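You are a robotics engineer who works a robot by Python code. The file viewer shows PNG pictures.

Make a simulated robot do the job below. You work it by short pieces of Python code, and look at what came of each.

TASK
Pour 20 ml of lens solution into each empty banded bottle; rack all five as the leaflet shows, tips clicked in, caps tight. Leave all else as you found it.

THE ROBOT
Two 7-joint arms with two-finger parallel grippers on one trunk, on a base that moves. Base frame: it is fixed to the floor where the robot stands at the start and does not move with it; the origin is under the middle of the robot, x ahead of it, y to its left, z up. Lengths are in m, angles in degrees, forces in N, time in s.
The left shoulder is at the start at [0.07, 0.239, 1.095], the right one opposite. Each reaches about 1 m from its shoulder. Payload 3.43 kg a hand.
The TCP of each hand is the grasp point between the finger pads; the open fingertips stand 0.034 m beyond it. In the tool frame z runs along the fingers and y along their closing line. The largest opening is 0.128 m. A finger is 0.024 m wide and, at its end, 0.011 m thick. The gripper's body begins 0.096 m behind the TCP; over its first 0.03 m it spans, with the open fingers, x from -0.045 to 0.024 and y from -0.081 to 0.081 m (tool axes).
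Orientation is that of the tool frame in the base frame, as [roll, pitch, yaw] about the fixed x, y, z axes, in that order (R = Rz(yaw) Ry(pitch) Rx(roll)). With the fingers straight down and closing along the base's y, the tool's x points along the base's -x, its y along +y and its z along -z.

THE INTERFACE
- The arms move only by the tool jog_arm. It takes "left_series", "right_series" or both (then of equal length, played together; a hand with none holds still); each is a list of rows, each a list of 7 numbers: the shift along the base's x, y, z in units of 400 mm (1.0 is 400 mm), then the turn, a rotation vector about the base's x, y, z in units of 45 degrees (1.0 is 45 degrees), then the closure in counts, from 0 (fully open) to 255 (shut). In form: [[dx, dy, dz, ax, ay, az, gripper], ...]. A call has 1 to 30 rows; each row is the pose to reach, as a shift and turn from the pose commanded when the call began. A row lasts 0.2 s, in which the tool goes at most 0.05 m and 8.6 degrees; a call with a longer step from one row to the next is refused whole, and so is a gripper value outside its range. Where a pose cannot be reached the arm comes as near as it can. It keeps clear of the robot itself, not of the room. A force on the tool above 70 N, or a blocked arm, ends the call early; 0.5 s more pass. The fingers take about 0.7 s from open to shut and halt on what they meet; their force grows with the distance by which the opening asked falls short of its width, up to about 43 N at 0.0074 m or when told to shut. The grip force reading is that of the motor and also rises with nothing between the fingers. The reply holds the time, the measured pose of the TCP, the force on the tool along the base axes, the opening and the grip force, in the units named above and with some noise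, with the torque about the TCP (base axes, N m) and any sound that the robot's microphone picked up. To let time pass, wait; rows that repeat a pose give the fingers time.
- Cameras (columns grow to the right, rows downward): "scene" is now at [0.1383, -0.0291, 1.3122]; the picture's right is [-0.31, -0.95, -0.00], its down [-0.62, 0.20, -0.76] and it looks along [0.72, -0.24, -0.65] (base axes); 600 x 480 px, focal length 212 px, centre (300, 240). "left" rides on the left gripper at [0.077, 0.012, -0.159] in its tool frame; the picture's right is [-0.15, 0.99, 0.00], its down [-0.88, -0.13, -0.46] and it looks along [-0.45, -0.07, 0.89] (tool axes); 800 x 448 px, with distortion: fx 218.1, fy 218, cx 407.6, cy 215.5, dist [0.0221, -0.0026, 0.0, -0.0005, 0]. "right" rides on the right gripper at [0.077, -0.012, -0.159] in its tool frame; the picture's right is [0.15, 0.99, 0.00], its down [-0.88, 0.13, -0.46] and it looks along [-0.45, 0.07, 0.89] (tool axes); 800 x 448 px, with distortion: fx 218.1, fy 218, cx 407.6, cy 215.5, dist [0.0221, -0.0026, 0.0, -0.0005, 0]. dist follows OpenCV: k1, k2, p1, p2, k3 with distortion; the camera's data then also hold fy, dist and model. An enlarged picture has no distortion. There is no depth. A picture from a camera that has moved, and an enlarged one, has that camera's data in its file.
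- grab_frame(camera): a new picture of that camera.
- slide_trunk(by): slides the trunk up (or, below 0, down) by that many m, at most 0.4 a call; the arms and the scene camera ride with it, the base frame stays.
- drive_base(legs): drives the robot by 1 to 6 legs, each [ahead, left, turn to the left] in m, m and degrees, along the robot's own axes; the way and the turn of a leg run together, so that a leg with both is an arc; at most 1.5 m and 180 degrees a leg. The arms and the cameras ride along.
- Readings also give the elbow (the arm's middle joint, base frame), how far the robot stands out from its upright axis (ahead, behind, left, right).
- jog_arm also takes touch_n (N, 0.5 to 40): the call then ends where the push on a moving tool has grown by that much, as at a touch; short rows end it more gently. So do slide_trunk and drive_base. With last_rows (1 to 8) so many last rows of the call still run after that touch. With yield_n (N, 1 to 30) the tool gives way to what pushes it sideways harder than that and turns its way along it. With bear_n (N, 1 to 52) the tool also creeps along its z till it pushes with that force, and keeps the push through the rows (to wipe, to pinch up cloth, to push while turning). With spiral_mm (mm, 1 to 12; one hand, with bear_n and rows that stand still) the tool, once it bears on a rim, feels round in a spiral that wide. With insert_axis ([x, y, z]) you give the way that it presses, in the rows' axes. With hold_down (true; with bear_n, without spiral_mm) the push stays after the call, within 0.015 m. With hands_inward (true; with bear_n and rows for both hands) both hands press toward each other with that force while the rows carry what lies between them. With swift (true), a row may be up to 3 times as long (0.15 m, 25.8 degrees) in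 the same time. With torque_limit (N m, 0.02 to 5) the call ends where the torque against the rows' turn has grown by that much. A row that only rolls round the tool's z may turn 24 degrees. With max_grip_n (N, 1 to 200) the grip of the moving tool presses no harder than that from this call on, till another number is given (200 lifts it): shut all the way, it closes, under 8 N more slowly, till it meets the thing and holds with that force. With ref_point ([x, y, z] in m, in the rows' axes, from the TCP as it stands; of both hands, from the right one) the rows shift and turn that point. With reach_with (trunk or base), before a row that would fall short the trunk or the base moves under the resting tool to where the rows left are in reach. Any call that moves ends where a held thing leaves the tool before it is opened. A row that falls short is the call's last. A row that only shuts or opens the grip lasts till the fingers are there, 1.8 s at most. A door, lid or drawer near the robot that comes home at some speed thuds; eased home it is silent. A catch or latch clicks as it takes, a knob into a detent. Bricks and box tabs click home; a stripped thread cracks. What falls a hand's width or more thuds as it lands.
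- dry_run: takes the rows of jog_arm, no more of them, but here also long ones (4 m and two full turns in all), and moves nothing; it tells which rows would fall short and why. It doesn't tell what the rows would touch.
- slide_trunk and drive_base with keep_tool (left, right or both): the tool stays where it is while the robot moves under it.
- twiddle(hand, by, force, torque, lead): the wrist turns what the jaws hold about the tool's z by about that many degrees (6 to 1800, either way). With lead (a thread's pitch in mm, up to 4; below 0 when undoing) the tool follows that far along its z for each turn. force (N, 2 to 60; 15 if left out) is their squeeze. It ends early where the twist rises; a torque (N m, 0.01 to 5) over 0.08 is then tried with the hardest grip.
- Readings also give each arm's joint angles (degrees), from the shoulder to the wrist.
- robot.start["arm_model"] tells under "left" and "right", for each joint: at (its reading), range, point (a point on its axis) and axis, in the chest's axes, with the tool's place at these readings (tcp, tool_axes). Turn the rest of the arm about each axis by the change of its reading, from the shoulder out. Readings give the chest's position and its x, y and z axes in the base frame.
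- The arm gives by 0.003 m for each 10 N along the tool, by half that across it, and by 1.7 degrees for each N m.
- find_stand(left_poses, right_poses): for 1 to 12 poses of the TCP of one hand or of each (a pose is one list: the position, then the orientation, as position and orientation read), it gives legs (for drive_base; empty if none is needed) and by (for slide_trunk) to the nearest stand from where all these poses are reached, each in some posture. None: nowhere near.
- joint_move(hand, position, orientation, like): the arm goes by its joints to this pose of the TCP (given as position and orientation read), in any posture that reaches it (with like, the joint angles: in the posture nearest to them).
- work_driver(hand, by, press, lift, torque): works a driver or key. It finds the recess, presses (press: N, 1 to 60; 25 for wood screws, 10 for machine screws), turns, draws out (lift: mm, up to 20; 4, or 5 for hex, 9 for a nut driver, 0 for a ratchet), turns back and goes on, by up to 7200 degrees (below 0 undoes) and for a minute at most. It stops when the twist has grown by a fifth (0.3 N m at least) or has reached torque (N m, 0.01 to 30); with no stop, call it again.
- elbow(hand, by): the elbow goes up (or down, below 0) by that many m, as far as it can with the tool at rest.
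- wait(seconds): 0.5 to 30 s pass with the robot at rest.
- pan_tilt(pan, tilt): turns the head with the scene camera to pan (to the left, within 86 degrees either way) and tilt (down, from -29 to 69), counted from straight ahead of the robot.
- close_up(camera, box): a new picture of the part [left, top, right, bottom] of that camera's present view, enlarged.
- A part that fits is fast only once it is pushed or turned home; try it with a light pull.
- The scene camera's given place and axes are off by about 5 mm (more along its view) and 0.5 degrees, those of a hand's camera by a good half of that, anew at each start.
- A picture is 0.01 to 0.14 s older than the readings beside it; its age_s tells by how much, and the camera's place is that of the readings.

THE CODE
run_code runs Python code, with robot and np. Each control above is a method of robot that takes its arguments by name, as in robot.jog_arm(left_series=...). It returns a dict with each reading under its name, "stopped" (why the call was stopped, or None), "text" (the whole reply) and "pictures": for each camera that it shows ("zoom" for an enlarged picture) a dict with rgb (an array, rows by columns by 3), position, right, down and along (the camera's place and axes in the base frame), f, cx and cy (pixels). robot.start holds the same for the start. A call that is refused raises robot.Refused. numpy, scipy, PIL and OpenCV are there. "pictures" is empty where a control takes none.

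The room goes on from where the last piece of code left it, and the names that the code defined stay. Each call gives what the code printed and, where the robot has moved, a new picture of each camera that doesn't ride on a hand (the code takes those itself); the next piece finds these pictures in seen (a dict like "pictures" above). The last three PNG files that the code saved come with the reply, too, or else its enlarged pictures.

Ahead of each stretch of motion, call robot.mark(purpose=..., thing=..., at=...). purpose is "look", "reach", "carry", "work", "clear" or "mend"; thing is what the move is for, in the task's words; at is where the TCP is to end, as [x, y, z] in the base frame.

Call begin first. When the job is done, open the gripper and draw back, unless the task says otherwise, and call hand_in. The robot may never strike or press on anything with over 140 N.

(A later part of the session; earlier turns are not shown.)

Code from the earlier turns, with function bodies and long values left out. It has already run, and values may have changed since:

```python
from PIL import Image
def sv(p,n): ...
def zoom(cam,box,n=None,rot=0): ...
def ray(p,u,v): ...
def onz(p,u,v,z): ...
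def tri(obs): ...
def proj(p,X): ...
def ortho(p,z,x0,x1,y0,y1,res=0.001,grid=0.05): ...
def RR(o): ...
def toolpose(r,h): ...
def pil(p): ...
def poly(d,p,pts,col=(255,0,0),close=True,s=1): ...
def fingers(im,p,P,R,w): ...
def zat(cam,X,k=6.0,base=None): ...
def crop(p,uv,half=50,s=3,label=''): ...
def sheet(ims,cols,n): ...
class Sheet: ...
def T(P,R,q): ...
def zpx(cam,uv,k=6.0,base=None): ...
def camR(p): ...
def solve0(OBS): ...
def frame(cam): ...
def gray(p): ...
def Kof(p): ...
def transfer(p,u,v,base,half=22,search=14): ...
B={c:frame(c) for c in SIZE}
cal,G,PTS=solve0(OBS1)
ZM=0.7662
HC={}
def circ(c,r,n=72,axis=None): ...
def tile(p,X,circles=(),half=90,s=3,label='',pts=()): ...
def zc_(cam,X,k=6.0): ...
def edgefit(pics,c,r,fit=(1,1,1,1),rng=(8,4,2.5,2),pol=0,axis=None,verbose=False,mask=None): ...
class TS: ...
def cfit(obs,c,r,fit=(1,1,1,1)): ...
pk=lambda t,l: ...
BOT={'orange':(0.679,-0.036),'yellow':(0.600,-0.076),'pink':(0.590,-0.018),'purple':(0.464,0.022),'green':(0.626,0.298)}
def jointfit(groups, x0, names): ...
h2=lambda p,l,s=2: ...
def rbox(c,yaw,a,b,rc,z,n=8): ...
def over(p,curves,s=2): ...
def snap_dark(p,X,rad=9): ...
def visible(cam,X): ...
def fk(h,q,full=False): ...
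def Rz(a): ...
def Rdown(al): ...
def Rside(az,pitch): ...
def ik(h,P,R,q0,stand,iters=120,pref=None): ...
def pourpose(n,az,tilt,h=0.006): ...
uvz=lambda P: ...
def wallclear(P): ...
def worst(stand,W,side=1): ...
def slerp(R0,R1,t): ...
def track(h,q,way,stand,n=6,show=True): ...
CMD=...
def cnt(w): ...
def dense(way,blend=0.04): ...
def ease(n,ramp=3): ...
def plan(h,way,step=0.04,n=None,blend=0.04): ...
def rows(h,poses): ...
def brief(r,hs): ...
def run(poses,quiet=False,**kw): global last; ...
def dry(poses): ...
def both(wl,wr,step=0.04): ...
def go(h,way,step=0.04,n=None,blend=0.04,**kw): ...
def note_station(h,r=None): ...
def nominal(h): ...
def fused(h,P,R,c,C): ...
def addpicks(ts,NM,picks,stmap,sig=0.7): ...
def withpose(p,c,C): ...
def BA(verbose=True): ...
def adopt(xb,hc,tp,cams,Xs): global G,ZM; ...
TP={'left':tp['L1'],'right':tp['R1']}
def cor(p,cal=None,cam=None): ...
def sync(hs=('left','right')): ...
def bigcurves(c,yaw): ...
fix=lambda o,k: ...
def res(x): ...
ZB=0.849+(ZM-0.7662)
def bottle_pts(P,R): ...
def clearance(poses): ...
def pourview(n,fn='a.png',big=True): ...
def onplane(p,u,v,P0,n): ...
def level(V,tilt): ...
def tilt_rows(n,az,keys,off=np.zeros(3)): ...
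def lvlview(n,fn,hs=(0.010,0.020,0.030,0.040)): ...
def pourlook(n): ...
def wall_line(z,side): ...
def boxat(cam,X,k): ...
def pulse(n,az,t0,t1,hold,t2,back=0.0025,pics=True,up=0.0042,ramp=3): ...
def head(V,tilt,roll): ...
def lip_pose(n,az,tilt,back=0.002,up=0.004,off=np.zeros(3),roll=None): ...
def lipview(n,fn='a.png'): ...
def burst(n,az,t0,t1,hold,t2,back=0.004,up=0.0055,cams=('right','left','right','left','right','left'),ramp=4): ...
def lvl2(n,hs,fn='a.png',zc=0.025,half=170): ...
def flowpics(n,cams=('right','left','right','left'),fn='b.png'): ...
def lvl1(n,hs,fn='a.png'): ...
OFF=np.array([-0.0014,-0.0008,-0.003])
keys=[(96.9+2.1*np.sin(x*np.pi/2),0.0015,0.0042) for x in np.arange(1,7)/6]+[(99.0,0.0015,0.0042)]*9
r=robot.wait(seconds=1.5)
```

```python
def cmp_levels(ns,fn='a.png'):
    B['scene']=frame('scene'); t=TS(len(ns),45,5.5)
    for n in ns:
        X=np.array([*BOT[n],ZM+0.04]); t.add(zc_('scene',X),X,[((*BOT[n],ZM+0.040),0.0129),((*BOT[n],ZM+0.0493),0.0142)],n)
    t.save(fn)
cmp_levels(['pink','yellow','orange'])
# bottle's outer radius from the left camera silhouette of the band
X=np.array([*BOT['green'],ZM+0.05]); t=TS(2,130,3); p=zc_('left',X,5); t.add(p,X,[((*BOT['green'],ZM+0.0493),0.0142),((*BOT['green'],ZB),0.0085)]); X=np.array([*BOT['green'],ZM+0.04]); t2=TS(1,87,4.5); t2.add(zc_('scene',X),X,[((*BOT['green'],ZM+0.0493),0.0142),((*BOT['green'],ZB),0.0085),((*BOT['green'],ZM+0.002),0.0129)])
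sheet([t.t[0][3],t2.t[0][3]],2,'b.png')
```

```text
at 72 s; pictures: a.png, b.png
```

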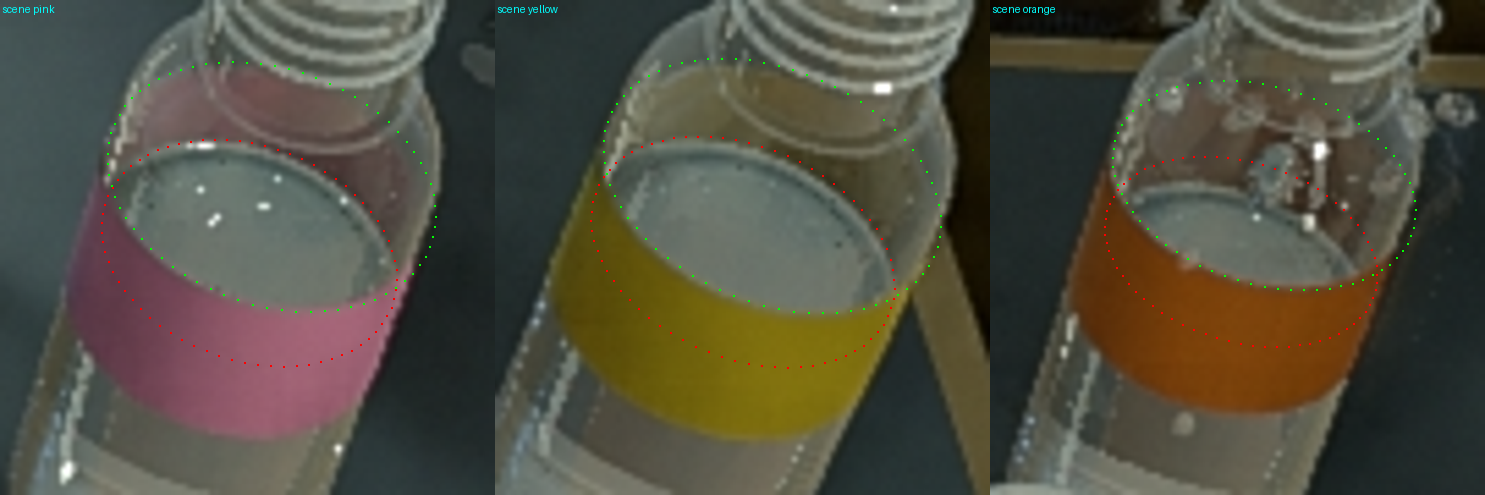

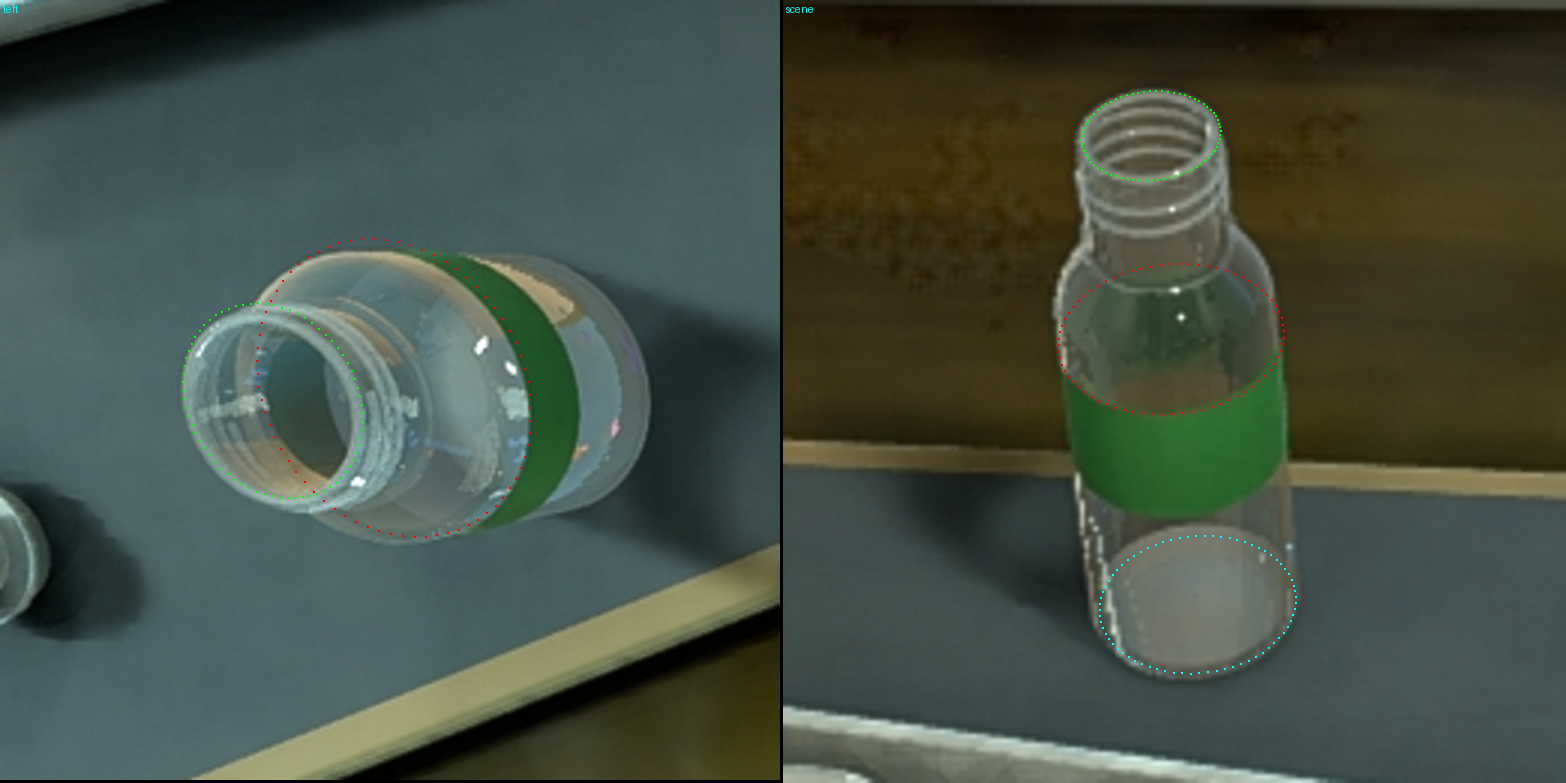

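```python
keys=[(97.3+2.05*np.sin(x*np.pi/2),0.0013,0.0042) for x in np.arange(1,7)/6]+[(99.35,0.0013,0.0042)]*7+[(t,0.0013,0.0047) for t in (98.7,98.0,97.4)]
r=run({'right':tilt_rows('orange',85,keys,OFF)})
r=robot.wait(seconds=1.5); last=r; sync(['right'])
cmp_levels(['pink','yellow','orange'])
pil(zc_('right',np.array([*BOT['orange'],ZM+0.04]),3.5)).resize((1600,896),Image.BICUBIC).save('b.png')
```

```text
t 75.9
 right P [ 0.6683 -0.129   0.8818] dP(mm) [2.1 0.6 1.8] dR [-0.4  0.5  0. ] F [0.3, 0.4, -1.3] T [0.06, 0.01, 0.0] w 0.0630 gf 25.4 q [104, 9, -123, 58, -54, 98, -44] elbow uvz [ 0.39 -0.4   1.18]
  * right joints allow a turn about the tool's z of: [220.0, -130.0]
right TP [ 0.667  -0.1291  0.8819] minus cmd mm [0.8 0.5 1.9] deg [-0.42  0.33  0.03]
at 77 s; pictures: scene, a.png, b.png
```

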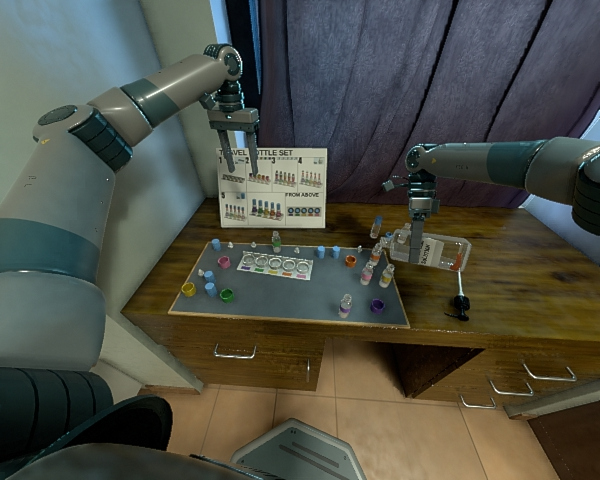

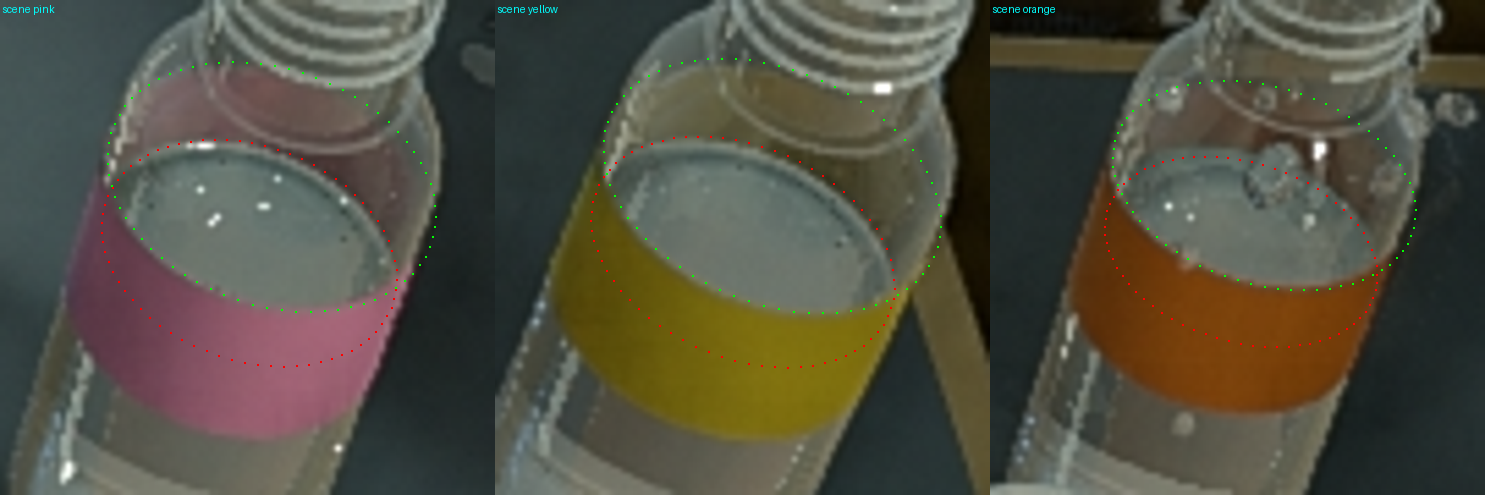

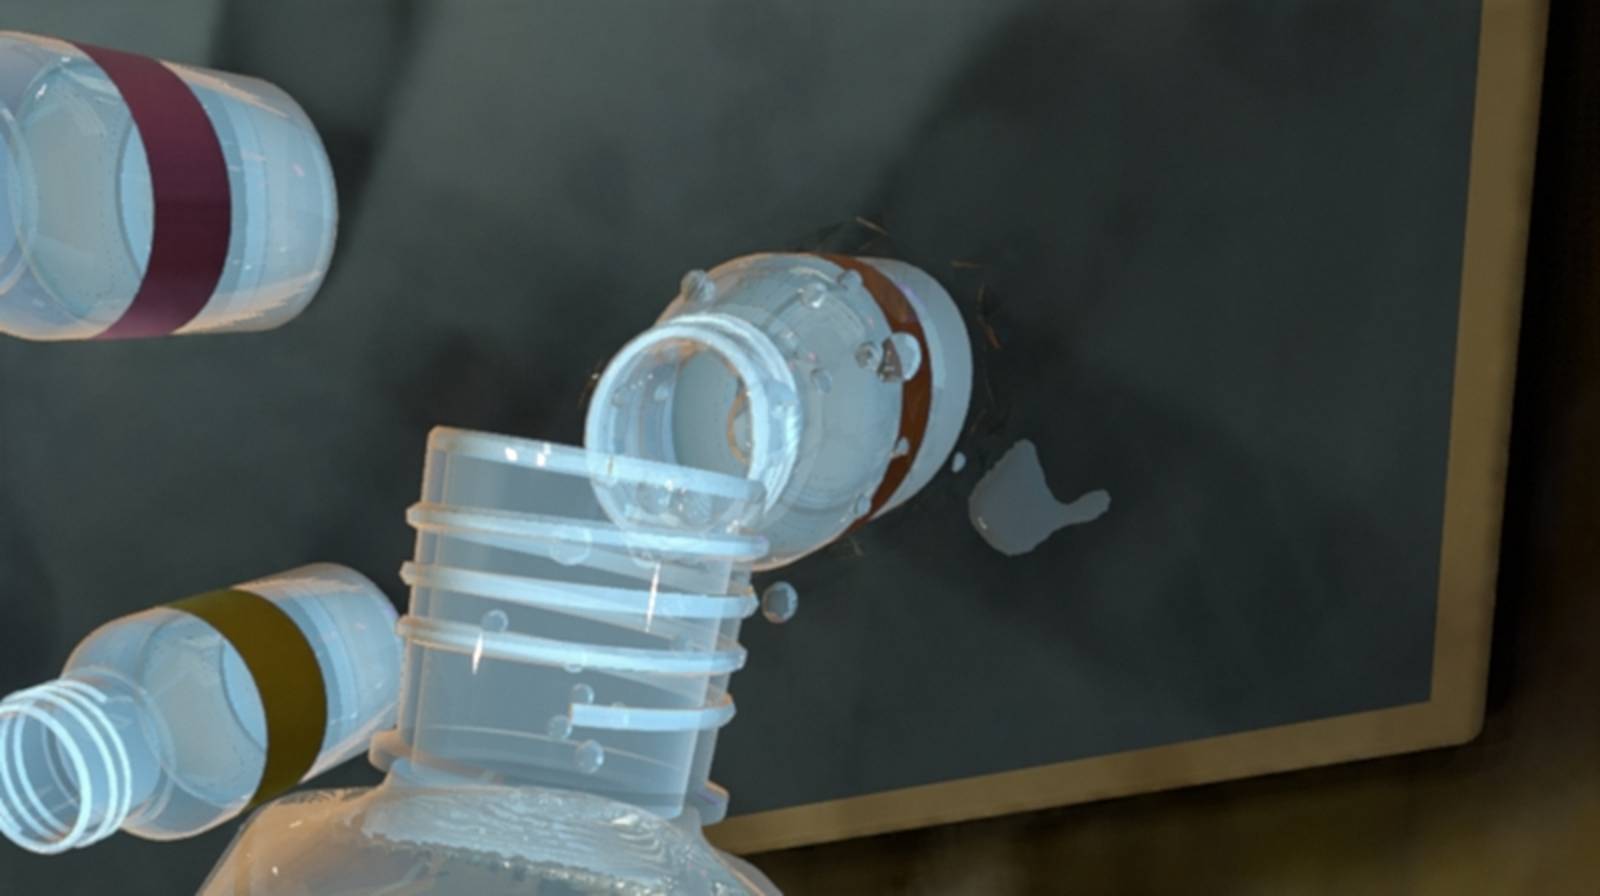

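```python
BOT['green']=BOT['green']+np.array([0.0003,0.0])
P,R=lip_pose('green',85,100.5,0.0015,0.0042,OFF); print(P,'cam',P+R@HC['right'][0],'wrist',P-0.236*R[:,2],clearance([(P,R,0)]))
for stand in ((0.015,0.035,16,0),(0.02,0.045,18,0)):
    q,e,el=ik('right',P,R,np.array(last['right_joint angles']),stand,60); print(stand,q.round(0),round(e,4),el.round(2))
    for Pl in (np.array([0.70,0.42,1.04]),np.array([0.67,0.46,1.06])):
        q,e,el=ik('left',Pl,Rdown(185),np.array(last['left_joint angles']),stand,60); print('   L',q.round(0),round(e,4),uvz(el).round(2),worst(stand,Pl+[0,0,0.236]))
ps=[(*lip_pose('orange',85,97.4-21*x,0.0013,0.0047+0.105*x**1.3,OFF),255) for x in ease(10,4)[0]]
print(clearance(ps)); dry({'right':ps})
```

```text
[0.6149 0.1996 0.8842] cam [0.6717 0.309  1.0099] wrist [0.7079 0.2522 1.0946] [(0.826, 0.033)]
(0.015, 0.035, 16, 0) [  98.    2. -109.   58.  -56.  100.  -16.] 0.0 [ 0.56 -0.05  1.15]
   L [107.  18. -96.  51. 103. -99.  23.] 0.0 [0.5  0.37 1.21] (np.float64(0.72), np.float64(0.052), np.float64(0.077))
   L [ 110.   24.  -98.   57.  105. -100.   22.] 0.0 [0.48 0.41 1.23] (np.float64(0.706), np.float64(0.007), np.float64(0.032))
(0.02, 0.045, 18, 0) [  99.    7. -109.   64.  -56.   98.  -13.] 0.0 [ 0.57 -0.05  1.15]
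   L [107.  15. -96.  51. 103. -99.  23.] 0.0 [0.5  0.37 1.21] (np.float64(0.722), np.float64(0.049), np.float64(0.074))
   L [ 110.   21.  -98.   57.  106. -100.   23.] 0.0 [0.48 0.42 1.23] (np.float64(0.707), np.float64(0.004), np.float64(0.029))
[(0.824, 0.014), (0.827, 0.014), (0.833, 0.015), (0.844, 0.022), (0.85, 0.029), (0.856, 0.035), (0.863, 0.046), (0.869, 0.056), (0.873, 0.063), (0.875, 0.067)]
every row is in reach
at 77 s; pictures: scene
```

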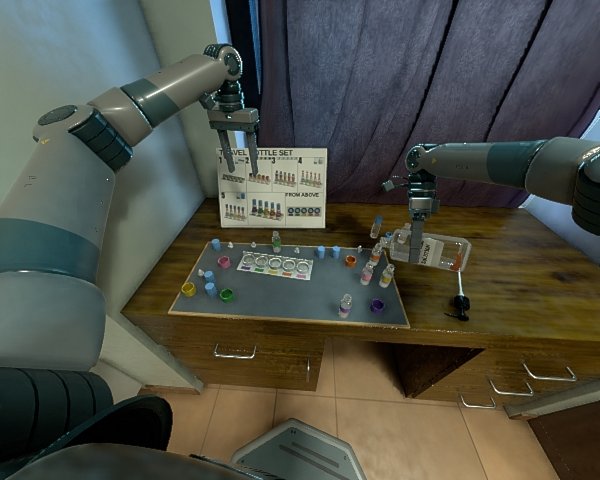

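```python
robot.mark(purpose='carry',thing='lens solution bottle to the green-banded bottle',at=[float(x) for x in P])
r=run({'right':ps})
def basepose(r): return np.array(r['robot x, y, heading'])
b0=basepose(r); print(b0)
r=robot.drive_base(legs=[[0.02,0.032,16]],keep_tool='left'); last=r; b1=basepose(r); print(r['text'])
def ride(h,b0,b1):
    Rr=Rz(b1[2]-b0[2]); CMD[h]=[np.array([b1[0],b1[1],0])+Rr@(CMD[h][0]-[b0[0],b0[1],0]),Rr@CMD[h][1]]
ride('right',b0,b1); sync()
```

```text
t 79.8
 right P [ 0.6663 -0.1329  0.9542] dP(mm) [0.5 0.3 2.9] dR [-0.4  0.1 -0. ] F [0.4, -0.5, -2.1] T [0.06, -0.02, 0.02] w 0.0629 gf 25.9 q [107, 20, -113, 65, -48, 93, -50] elbow uvz [ 0.35 -0.48  1.21]
  * right joints allow a turn about the tool's z of: [240.0, -130.0]
[-0.0012  0.0002  0.2   ]
t: 83.0
left_position: [0.6995, 0.4199, 1.0419]
left_orientation: [179.9, -0.2, -175.1]
left_wrist_force: [0.1, 0.1, -0.3]
left_torque: [0.0, -0.01, 0.01]
left_gripper_width: 0.07
left_grasp_force: 0.2
left_joint angles: [103.1, 18.7, -84.9, 53.3, 94.3, -104.7, 24.6]
left_elbow: [0.3795, 0.4984, 1.1932]
right_position: [0.693, 0.0892, 0.954]
right_orientation: [-158.1, -8.5, 102.8]
right_wrist_force: [-0.7, 0.1, -2.9]
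right_torque: [0.07, 0.03, -0.01]
right_gripper_width: 0.0629
right_grasp_force: 25.7
right_joint angles: [107.5, 20.3, -113.3, 64.4, -47.3, 93.1, -50.2]
right_elbow: [0.5627, -0.1847, 1.2068]
trunk travel left (down, up): [-0.576, 0.364]
robot x, y, heading: [0.0196, 0.0336, 15.7]
stands out: [0.818, 0.299, 0.423, 0.447]
chest position: [0.0196, 0.035, 1.0951]
chest axes: [[0.9615, 0.2747, -0.0055], [-0.2747, 0.9615, 0.0001], [0.0053, 0.0014, 1.0]]
head pan, tilt: [20.1, 42.0]
left TP [0.6999 0.4193 1.0421] minus cmd mm [ 1.7 -2.5 -0.4] deg [ 0.1   0.18 -0.07]
right TP [0.6923 0.0888 0.9538] minus cmd mm [-5.7  5.5  2.5] deg [-0.34  0.18  0.42]
at 83 s; pictures: scene
```

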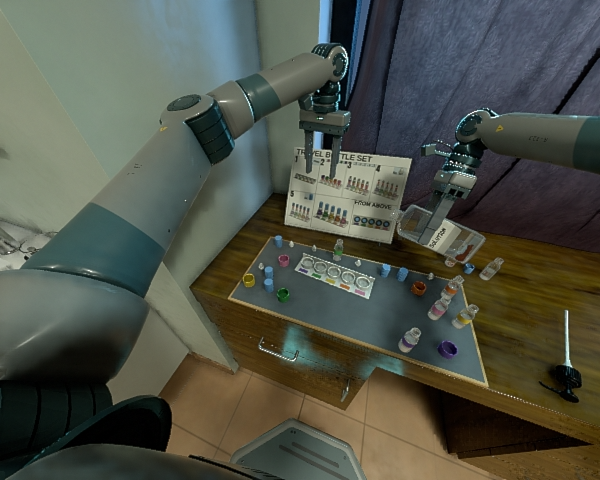

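```python
CMD['right'][0]=TP['right'][0]-np.array([0.0,0.0,0.0015]); CMD['right'][1]=Rz(0.35)@CMD['right'][1]; CMD['left'][0]=TP['left'][0].copy()
def landmarks(cams=('scene',),names=('tip_a','tip_b','tip_c','tip_d','tip_e','matFR','matBR','matBL','matFL','leafR'),fn='a.png'):
    ts=TS(5,30,5); NM=[]
    for cam in cams:
        for n in names:
            if visible(cam,PTS[n]):
                p=zat(cam,PTS[n],6 if cam=='scene' else 3,B[cam]); ts.add(cor(p),PTS[n],[],n,[PTS[n]]); NM.append((p,n))
    ts.save(fn); return ts,NM
ts,NM=landmarks(('scene','left','right'),('tip_b','tip_c','tip_d','matFR','matBL','matFL','leafR'))
```

```text
at 83 s; pictures: a.png
```

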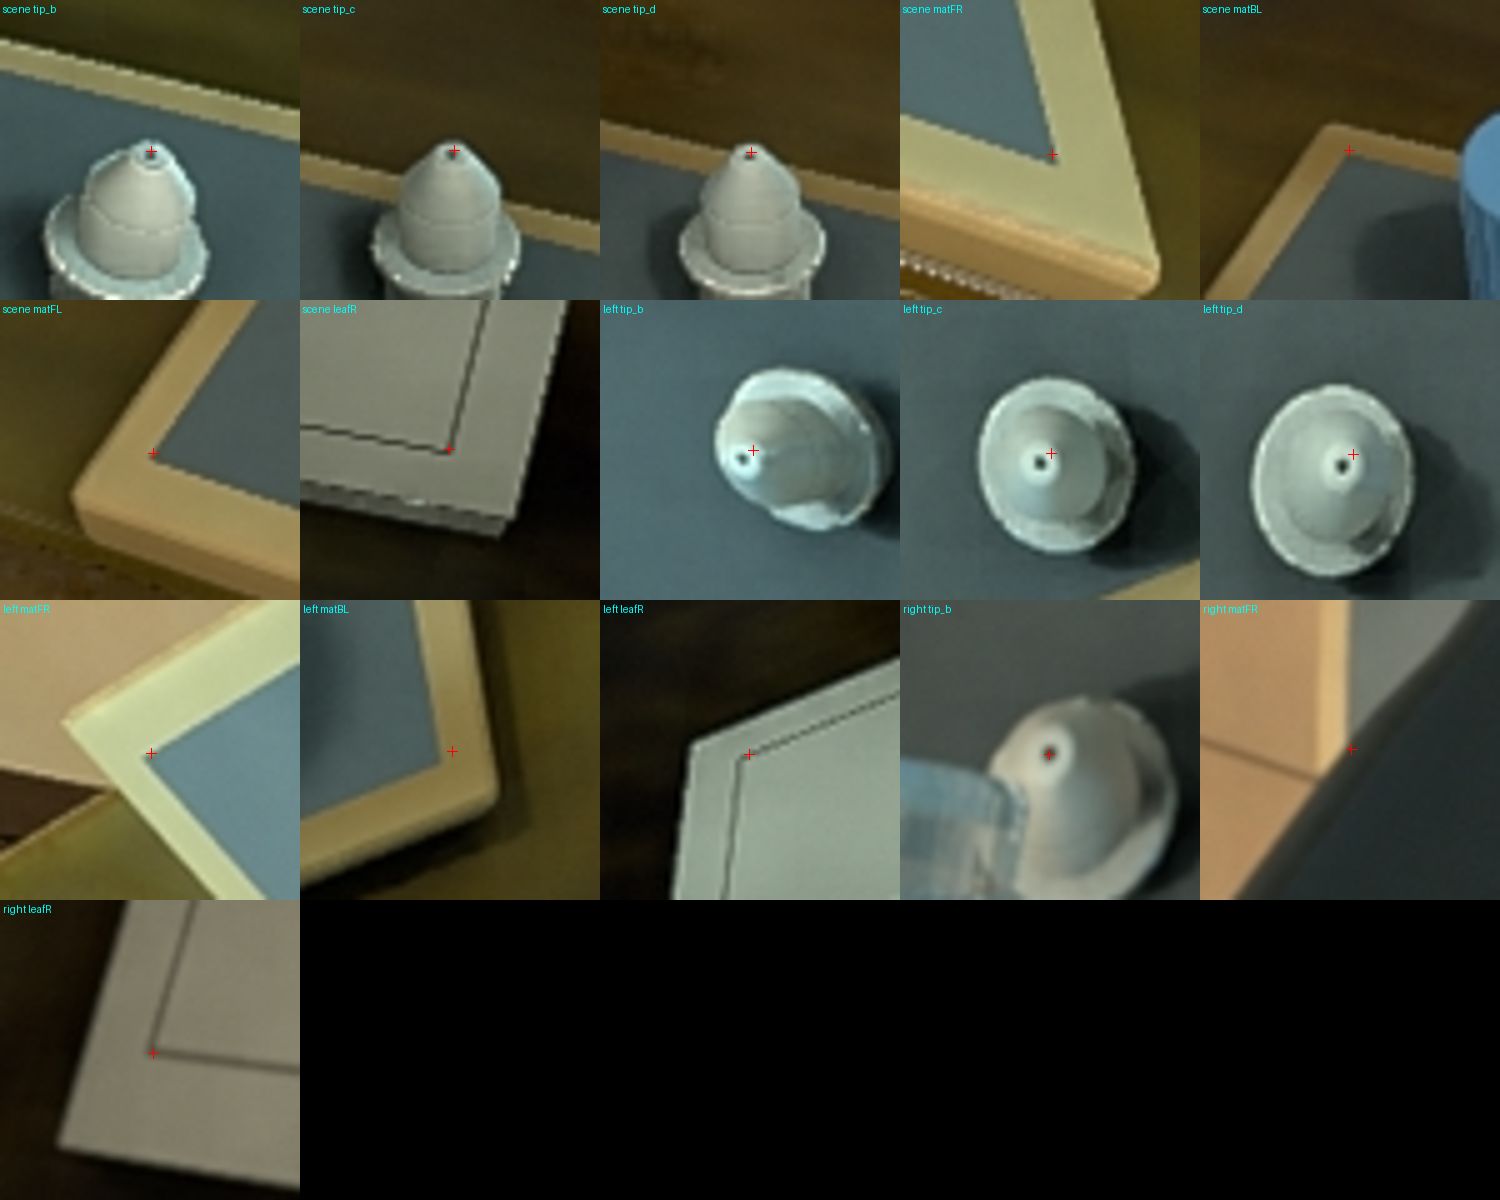

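```python
OFF=np.array([-0.001,-0.0005,-0.002])
Pa,Ra=lip_pose('green',87,85,0.02,0.05,OFF); Pb,Rb=lip_pose('green',85,94.5,0.0015,0.008,OFF)
pr=plan('right',[(Pa,Ra,None,0.05),(Pb,Rb)],0.014); print(len(pr),clearance(pr))
pl=plan('left',[((0.69,0.44,1.06),Rdown(185),cnt(0.05))],n=8); pl+=[pl[-1]]*(len(pr)-8)
dry({'left':pl,'right':pr})
r=run({'left':pl,'right':pr}); sync(); t=lipview('green')
```

```text
15 [(0.875, 0.038), (0.873, 0.036), (0.87, 0.036), (0.867, 0.04), (0.863, 0.045), (0.86, 0.047), (0.857, 0.048), (0.853, 0.053), (0.85, 0.059), (0.847, 0.049), (0.844, 0.041), (0.84, 0.037), (0.833, 0.035), (0.828, 0.033), (0.826, 0.032)]
every row is in reach
t 86.8
 left P [0.6897 0.4414 1.0597] dP(mm) [-0.3  1.4 -0.3] dR [ 0.2 -0.1  0. ] F [0.7, -0.6, -1.0] T [0.0, 0.01, 0.02] w 0.0501 gf 0.1 q [104, 21, -84, 54, 94, -106, 23] elbow uvz [0.49 0.39 1.2 ]
 right P [0.6146 0.1976 0.8817] dP(mm) [-0.4  0.5  2. ] dR [-0.2  0.2  0.1] F [-0.6, -0.3, -1.1] T [0.04, -0.07, 0.03] w 0.0629 gf 25.3 q [105, 4, -119, 64, -46, 89, -20] elbow uvz [ 0.51 -0.21  1.19]
  * left joints allow a turn about the tool's z of: [190.0, -150.0]
  * right joints allow a turn about the tool's z of: [200.0, -160.0]
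left TP [0.6899 0.4413 1.0602] minus cmd mm [-0.1  1.3  0.2] deg [ 0.21 -0.03 -0.  ]
right TP [0.6142 0.1972 0.8816] minus cmd mm [-0.9  0.1  1.9] deg [-0.2   0.2   0.08]
lip - mouth centre (mm) [-2.1 -1.7  7.5]
at 87 s; pictures: scene, a.png
```

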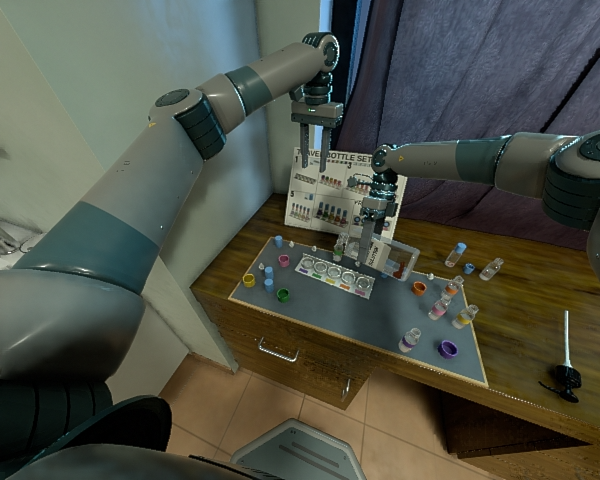

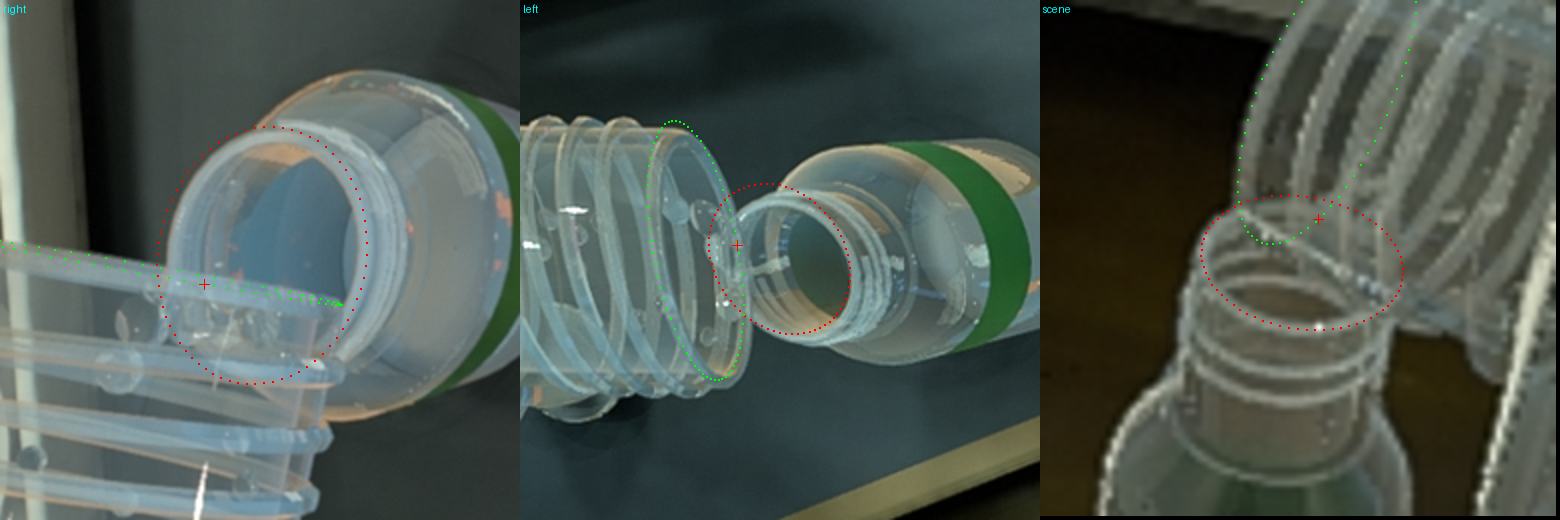

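```python
OFF=np.array([0.0001,-0.0005,-0.0026])
robot.mark(purpose='work',thing='pour 20 ml into the green-banded bottle',at=[float(x) for x in lip_pose('green',85,100,0.0015,0.0042,OFF)[0]])
r=run({'right':tilt_rows('green',85,[(94.5+3.5*x,0.0015,0.008-0.0038*x) for x in ease(7,3)[0]],OFF)})
sync(['right']); t=lipview('green'); flowpics('green',('right','left'))
```

```text
t 89.0
 right P [0.6161 0.1998 0.881 ] dP(mm) [-0.2  1.2  0.2] dR [-0.4  0.2 -0. ] F [0.2, -0.1, -2.5] T [0.0, 0.02, 0.0] w 0.0629 gf 25.7 q [104, 2, -120, 61, -46, 92, -20] elbow uvz [ 0.51 -0.2   1.18]
  * right joints allow a turn about the tool's z of: [200.0, -160.0]
right TP [0.615  0.2    0.8809] minus cmd mm [-1.3  1.4  0.1] deg [-0.34  0.23 -0.06]
lip - mouth centre (mm) [-1.3 -0.5  1.1]
at 89 s; pictures: scene, a.png, b.png
```

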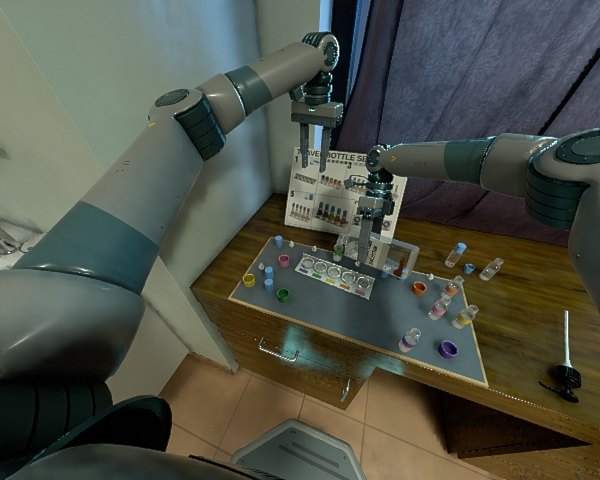

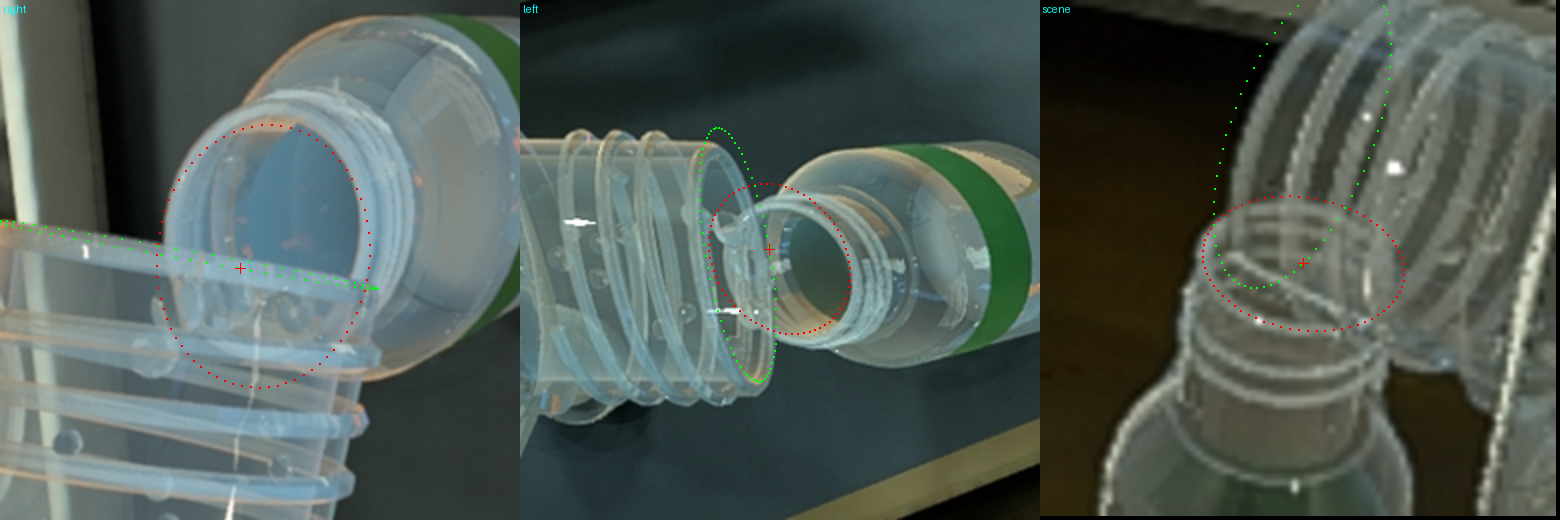

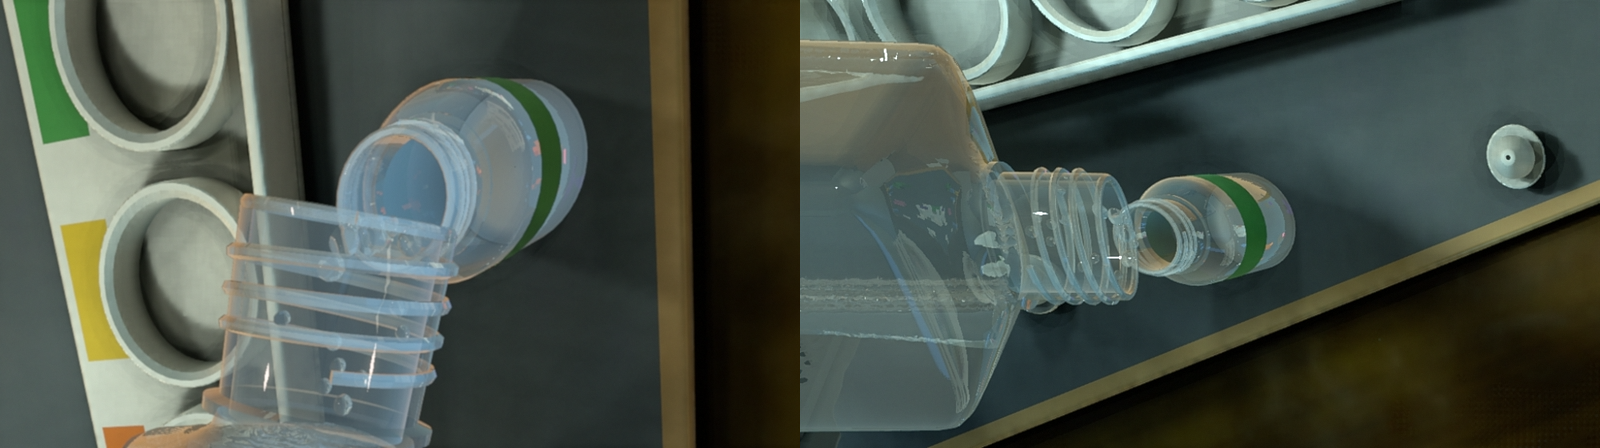

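```python
OFF=np.array([0.0,-0.0005,-0.0021])
keys=[(98+1.55*np.sin(x*np.pi/2),0.0015,0.0042) for x in np.arange(1,7)/6]+[(99.55+0.017*i,0.0015,0.0042) for i in range(1,9)]
r=run({'right':tilt_rows('green',85,keys,OFF)})
flowpics('green',('right','left','right','left')); lvl1('green',(0.010,0.020))
```

```text
t 92.3
 right P [0.6152 0.1991 0.8855] dP(mm) [-1.  -0.3  1.6] dR [-0.1  0.4  0.1] F [-0.5, -0.6, -1.2] T [0.02, -0.03, -0.02] w 0.0629 gf 25.7 q [104, 1, -120, 59, -45, 94, -20] elbow uvz [ 0.52 -0.19  1.18]
  * right joints allow a turn about the tool's z of: [200.0, -160.0]
at 94 s; pictures: scene, b.png, a.png
```

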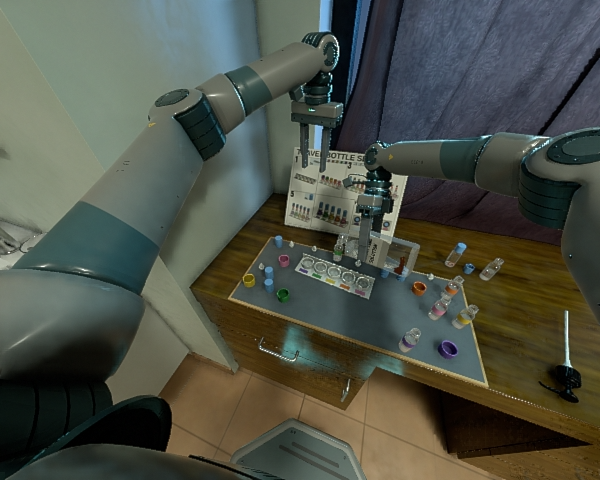

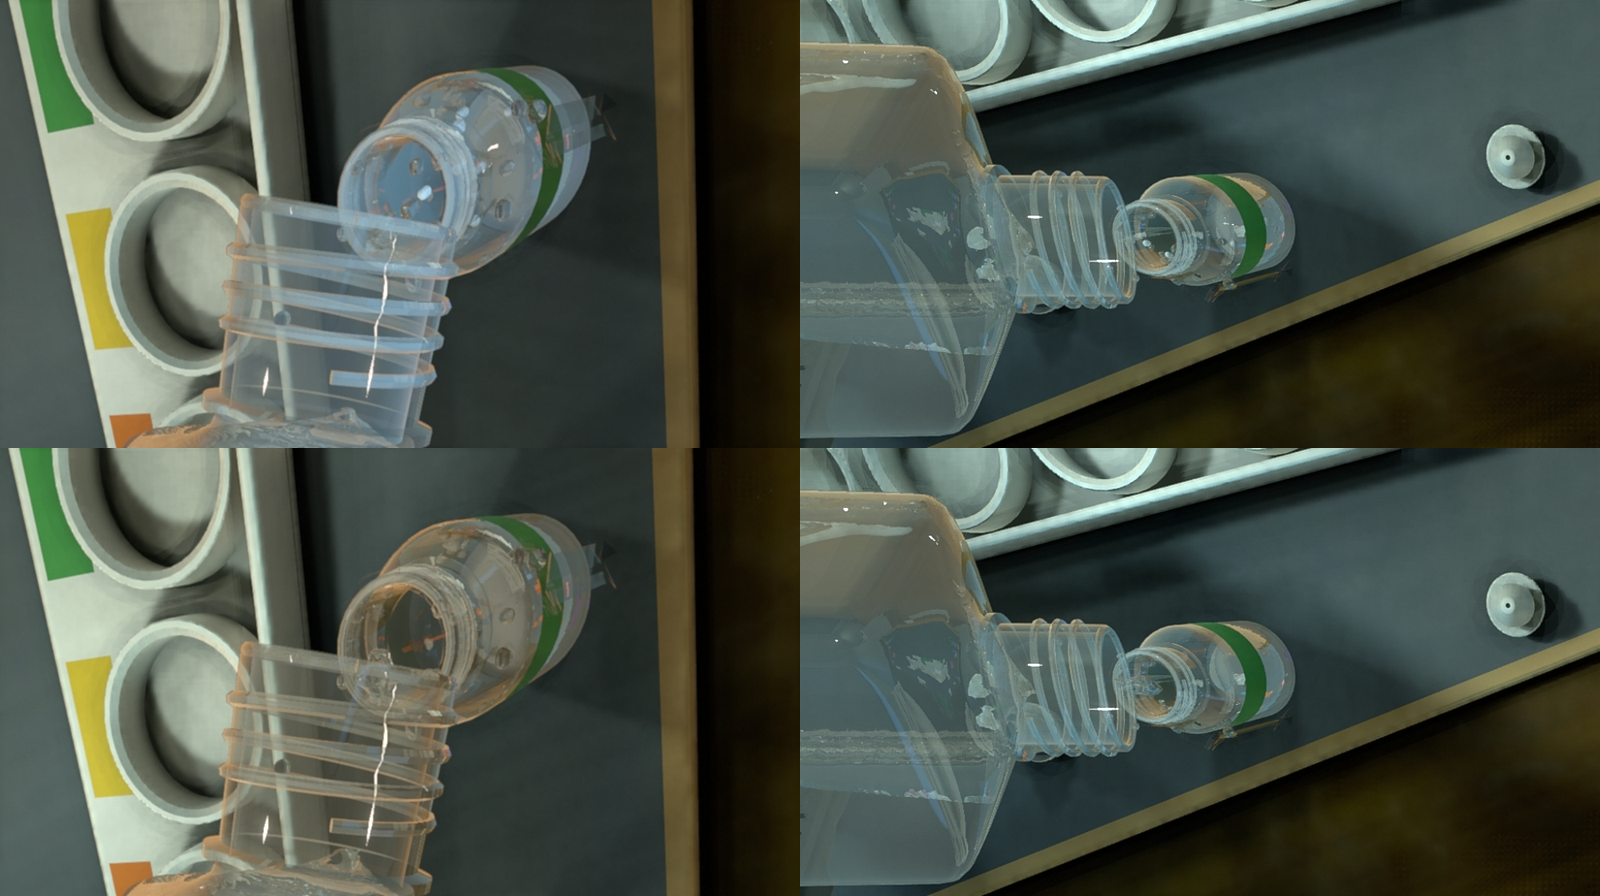

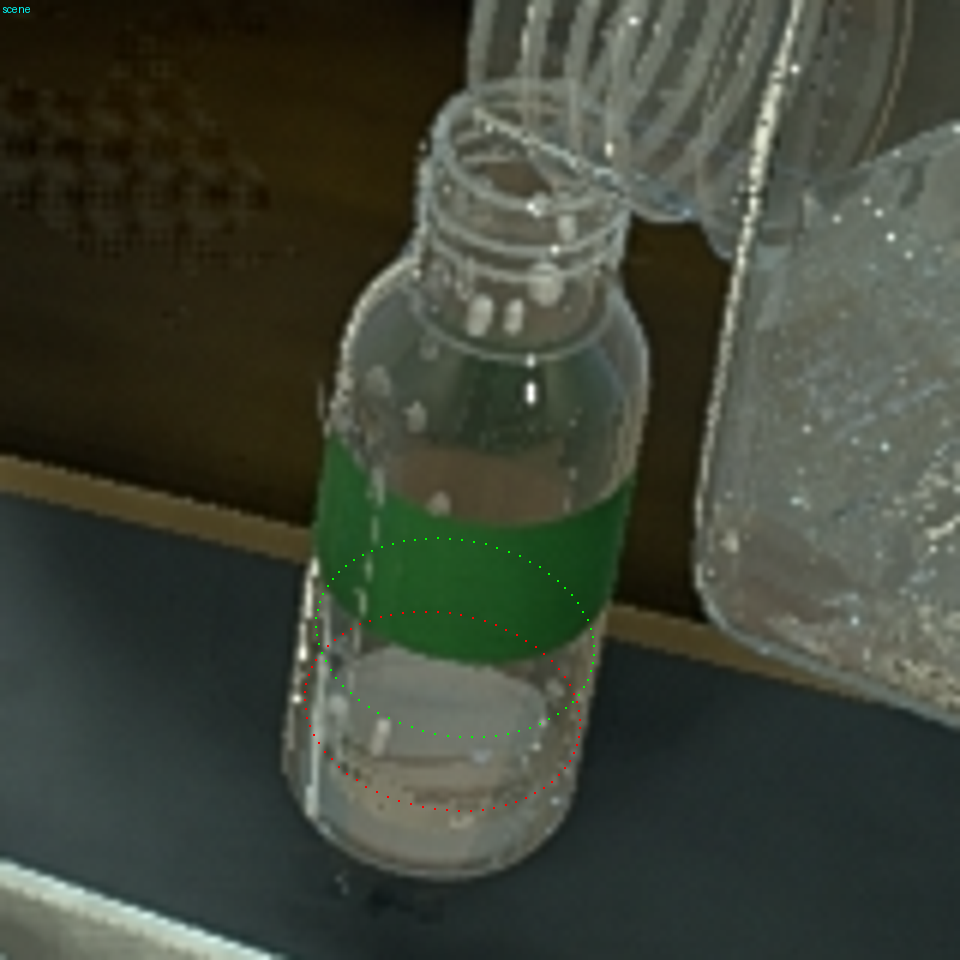

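```python
OFF=np.array([-0.0005,-0.0005,-0.0028])
keys=[(99.75+0.02*i,0.0015,0.0042) for i in range(1,17)]
r=run({'right':tilt_rows('green',85,keys,OFF)})
flowpics('green',('right','left')); lvl1('green',(0.020,0.030))
```

```text
t 99.1
 right P [0.6145 0.2006 0.8852] dP(mm) [-1.3  1.   1.4] dR [-0.3  0.2 -0. ] F [0.3, 0.7, -1.7] T [0.01, -0.01, 0.01] w 0.0629 gf 25.2 q [104, 0, -120, 59, -45, 94, -20] elbow uvz [ 0.51 -0.18  1.18]
  * right joints allow a turn about the tool's z of: [200.0, -160.0]
at 100 s; pictures: scene, b.png, a.png
```

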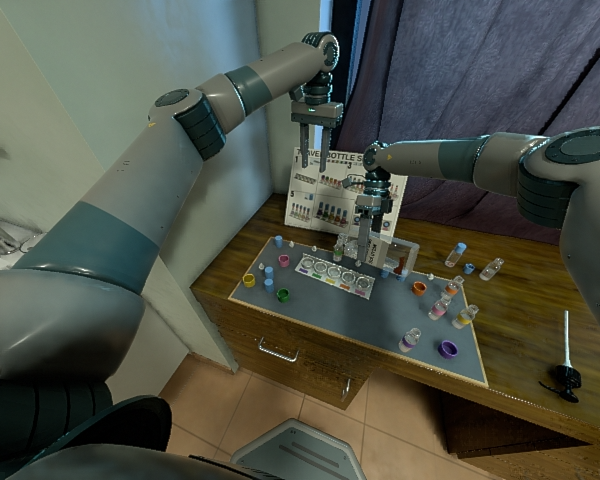

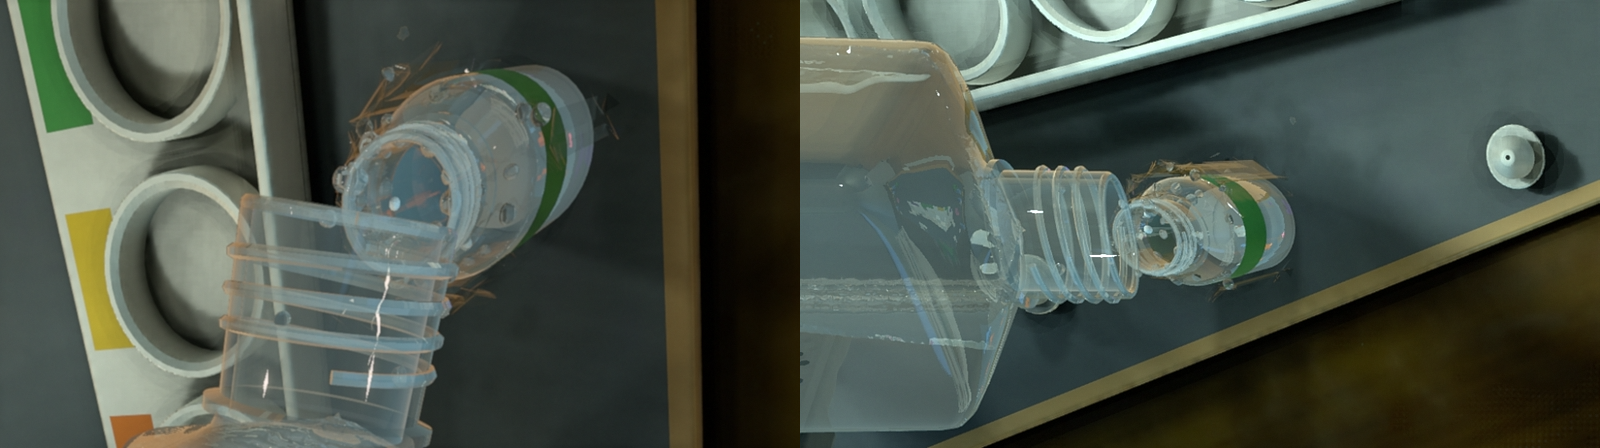

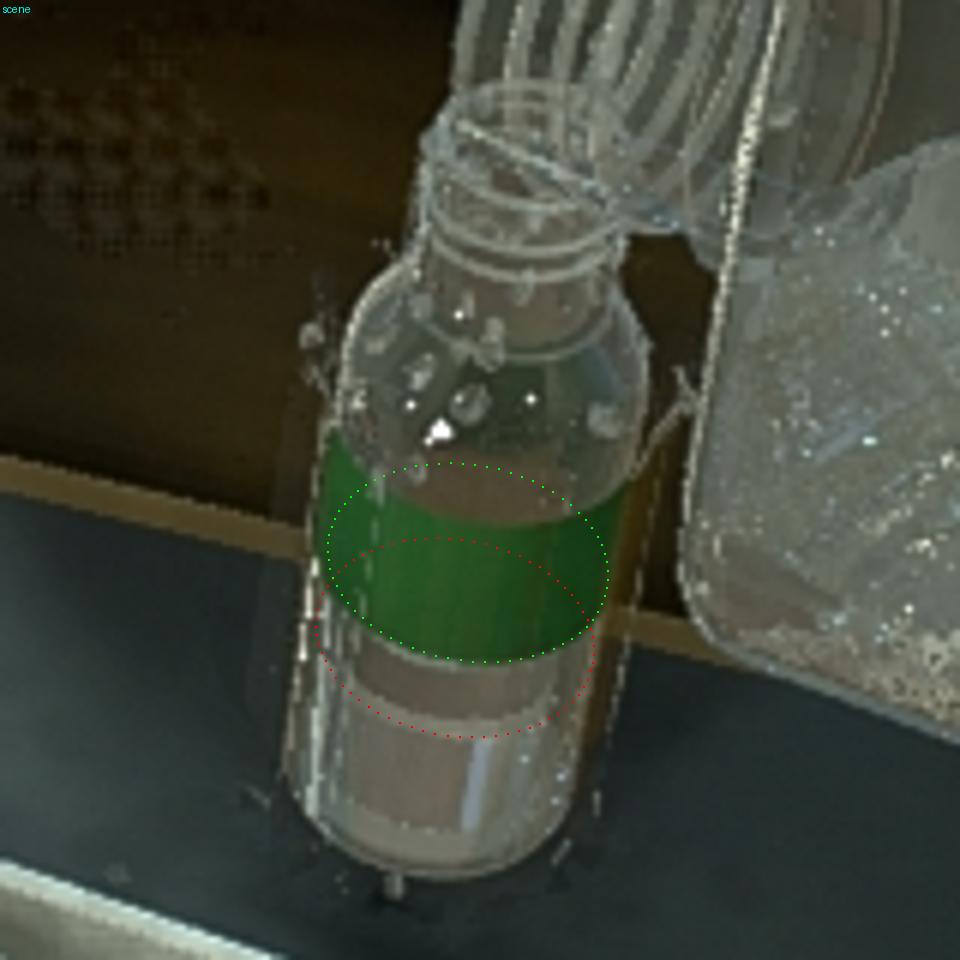

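```python
OFF=np.array([0.0,-0.0005,-0.0024])
r=run({'right':tilt_rows('green',85,[(t,0.0015,0.0047) for t in (99.4,98.7,98.3)],OFF)})
r=robot.wait(seconds=1.5); last=r; sync(['right'])
t,t2=lvl2('green',(0.025,0.030,0.035),zc=0.04,half=110); 
pil(zc_('right',np.array([*BOT['green'],ZM+0.05]),3.5)).resize((1600,896),Image.BICUBIC).save('b.png')
```

```text
t 103.0
 right P [0.6156 0.1984 0.8817] dP(mm) [-0.6 -0.3 -0.3] dR [-0.4  0.2  0.1] F [0.9, 0.5, -1.0] T [0.01, -0.01, -0.03] w 0.0629 gf 25.5 q [104, 2, -120, 60, -46, 93, -20] elbow uvz [ 0.51 -0.19  1.18]
  * right joints allow a turn about the tool's z of: [200.0, -160.0]
right TP [0.6149 0.1983 0.8828] minus cmd mm [-1.3 -0.4  0.9] deg [-0.34  0.24  0.04]
at 105 s; pictures: scene, a.png, b.png
```

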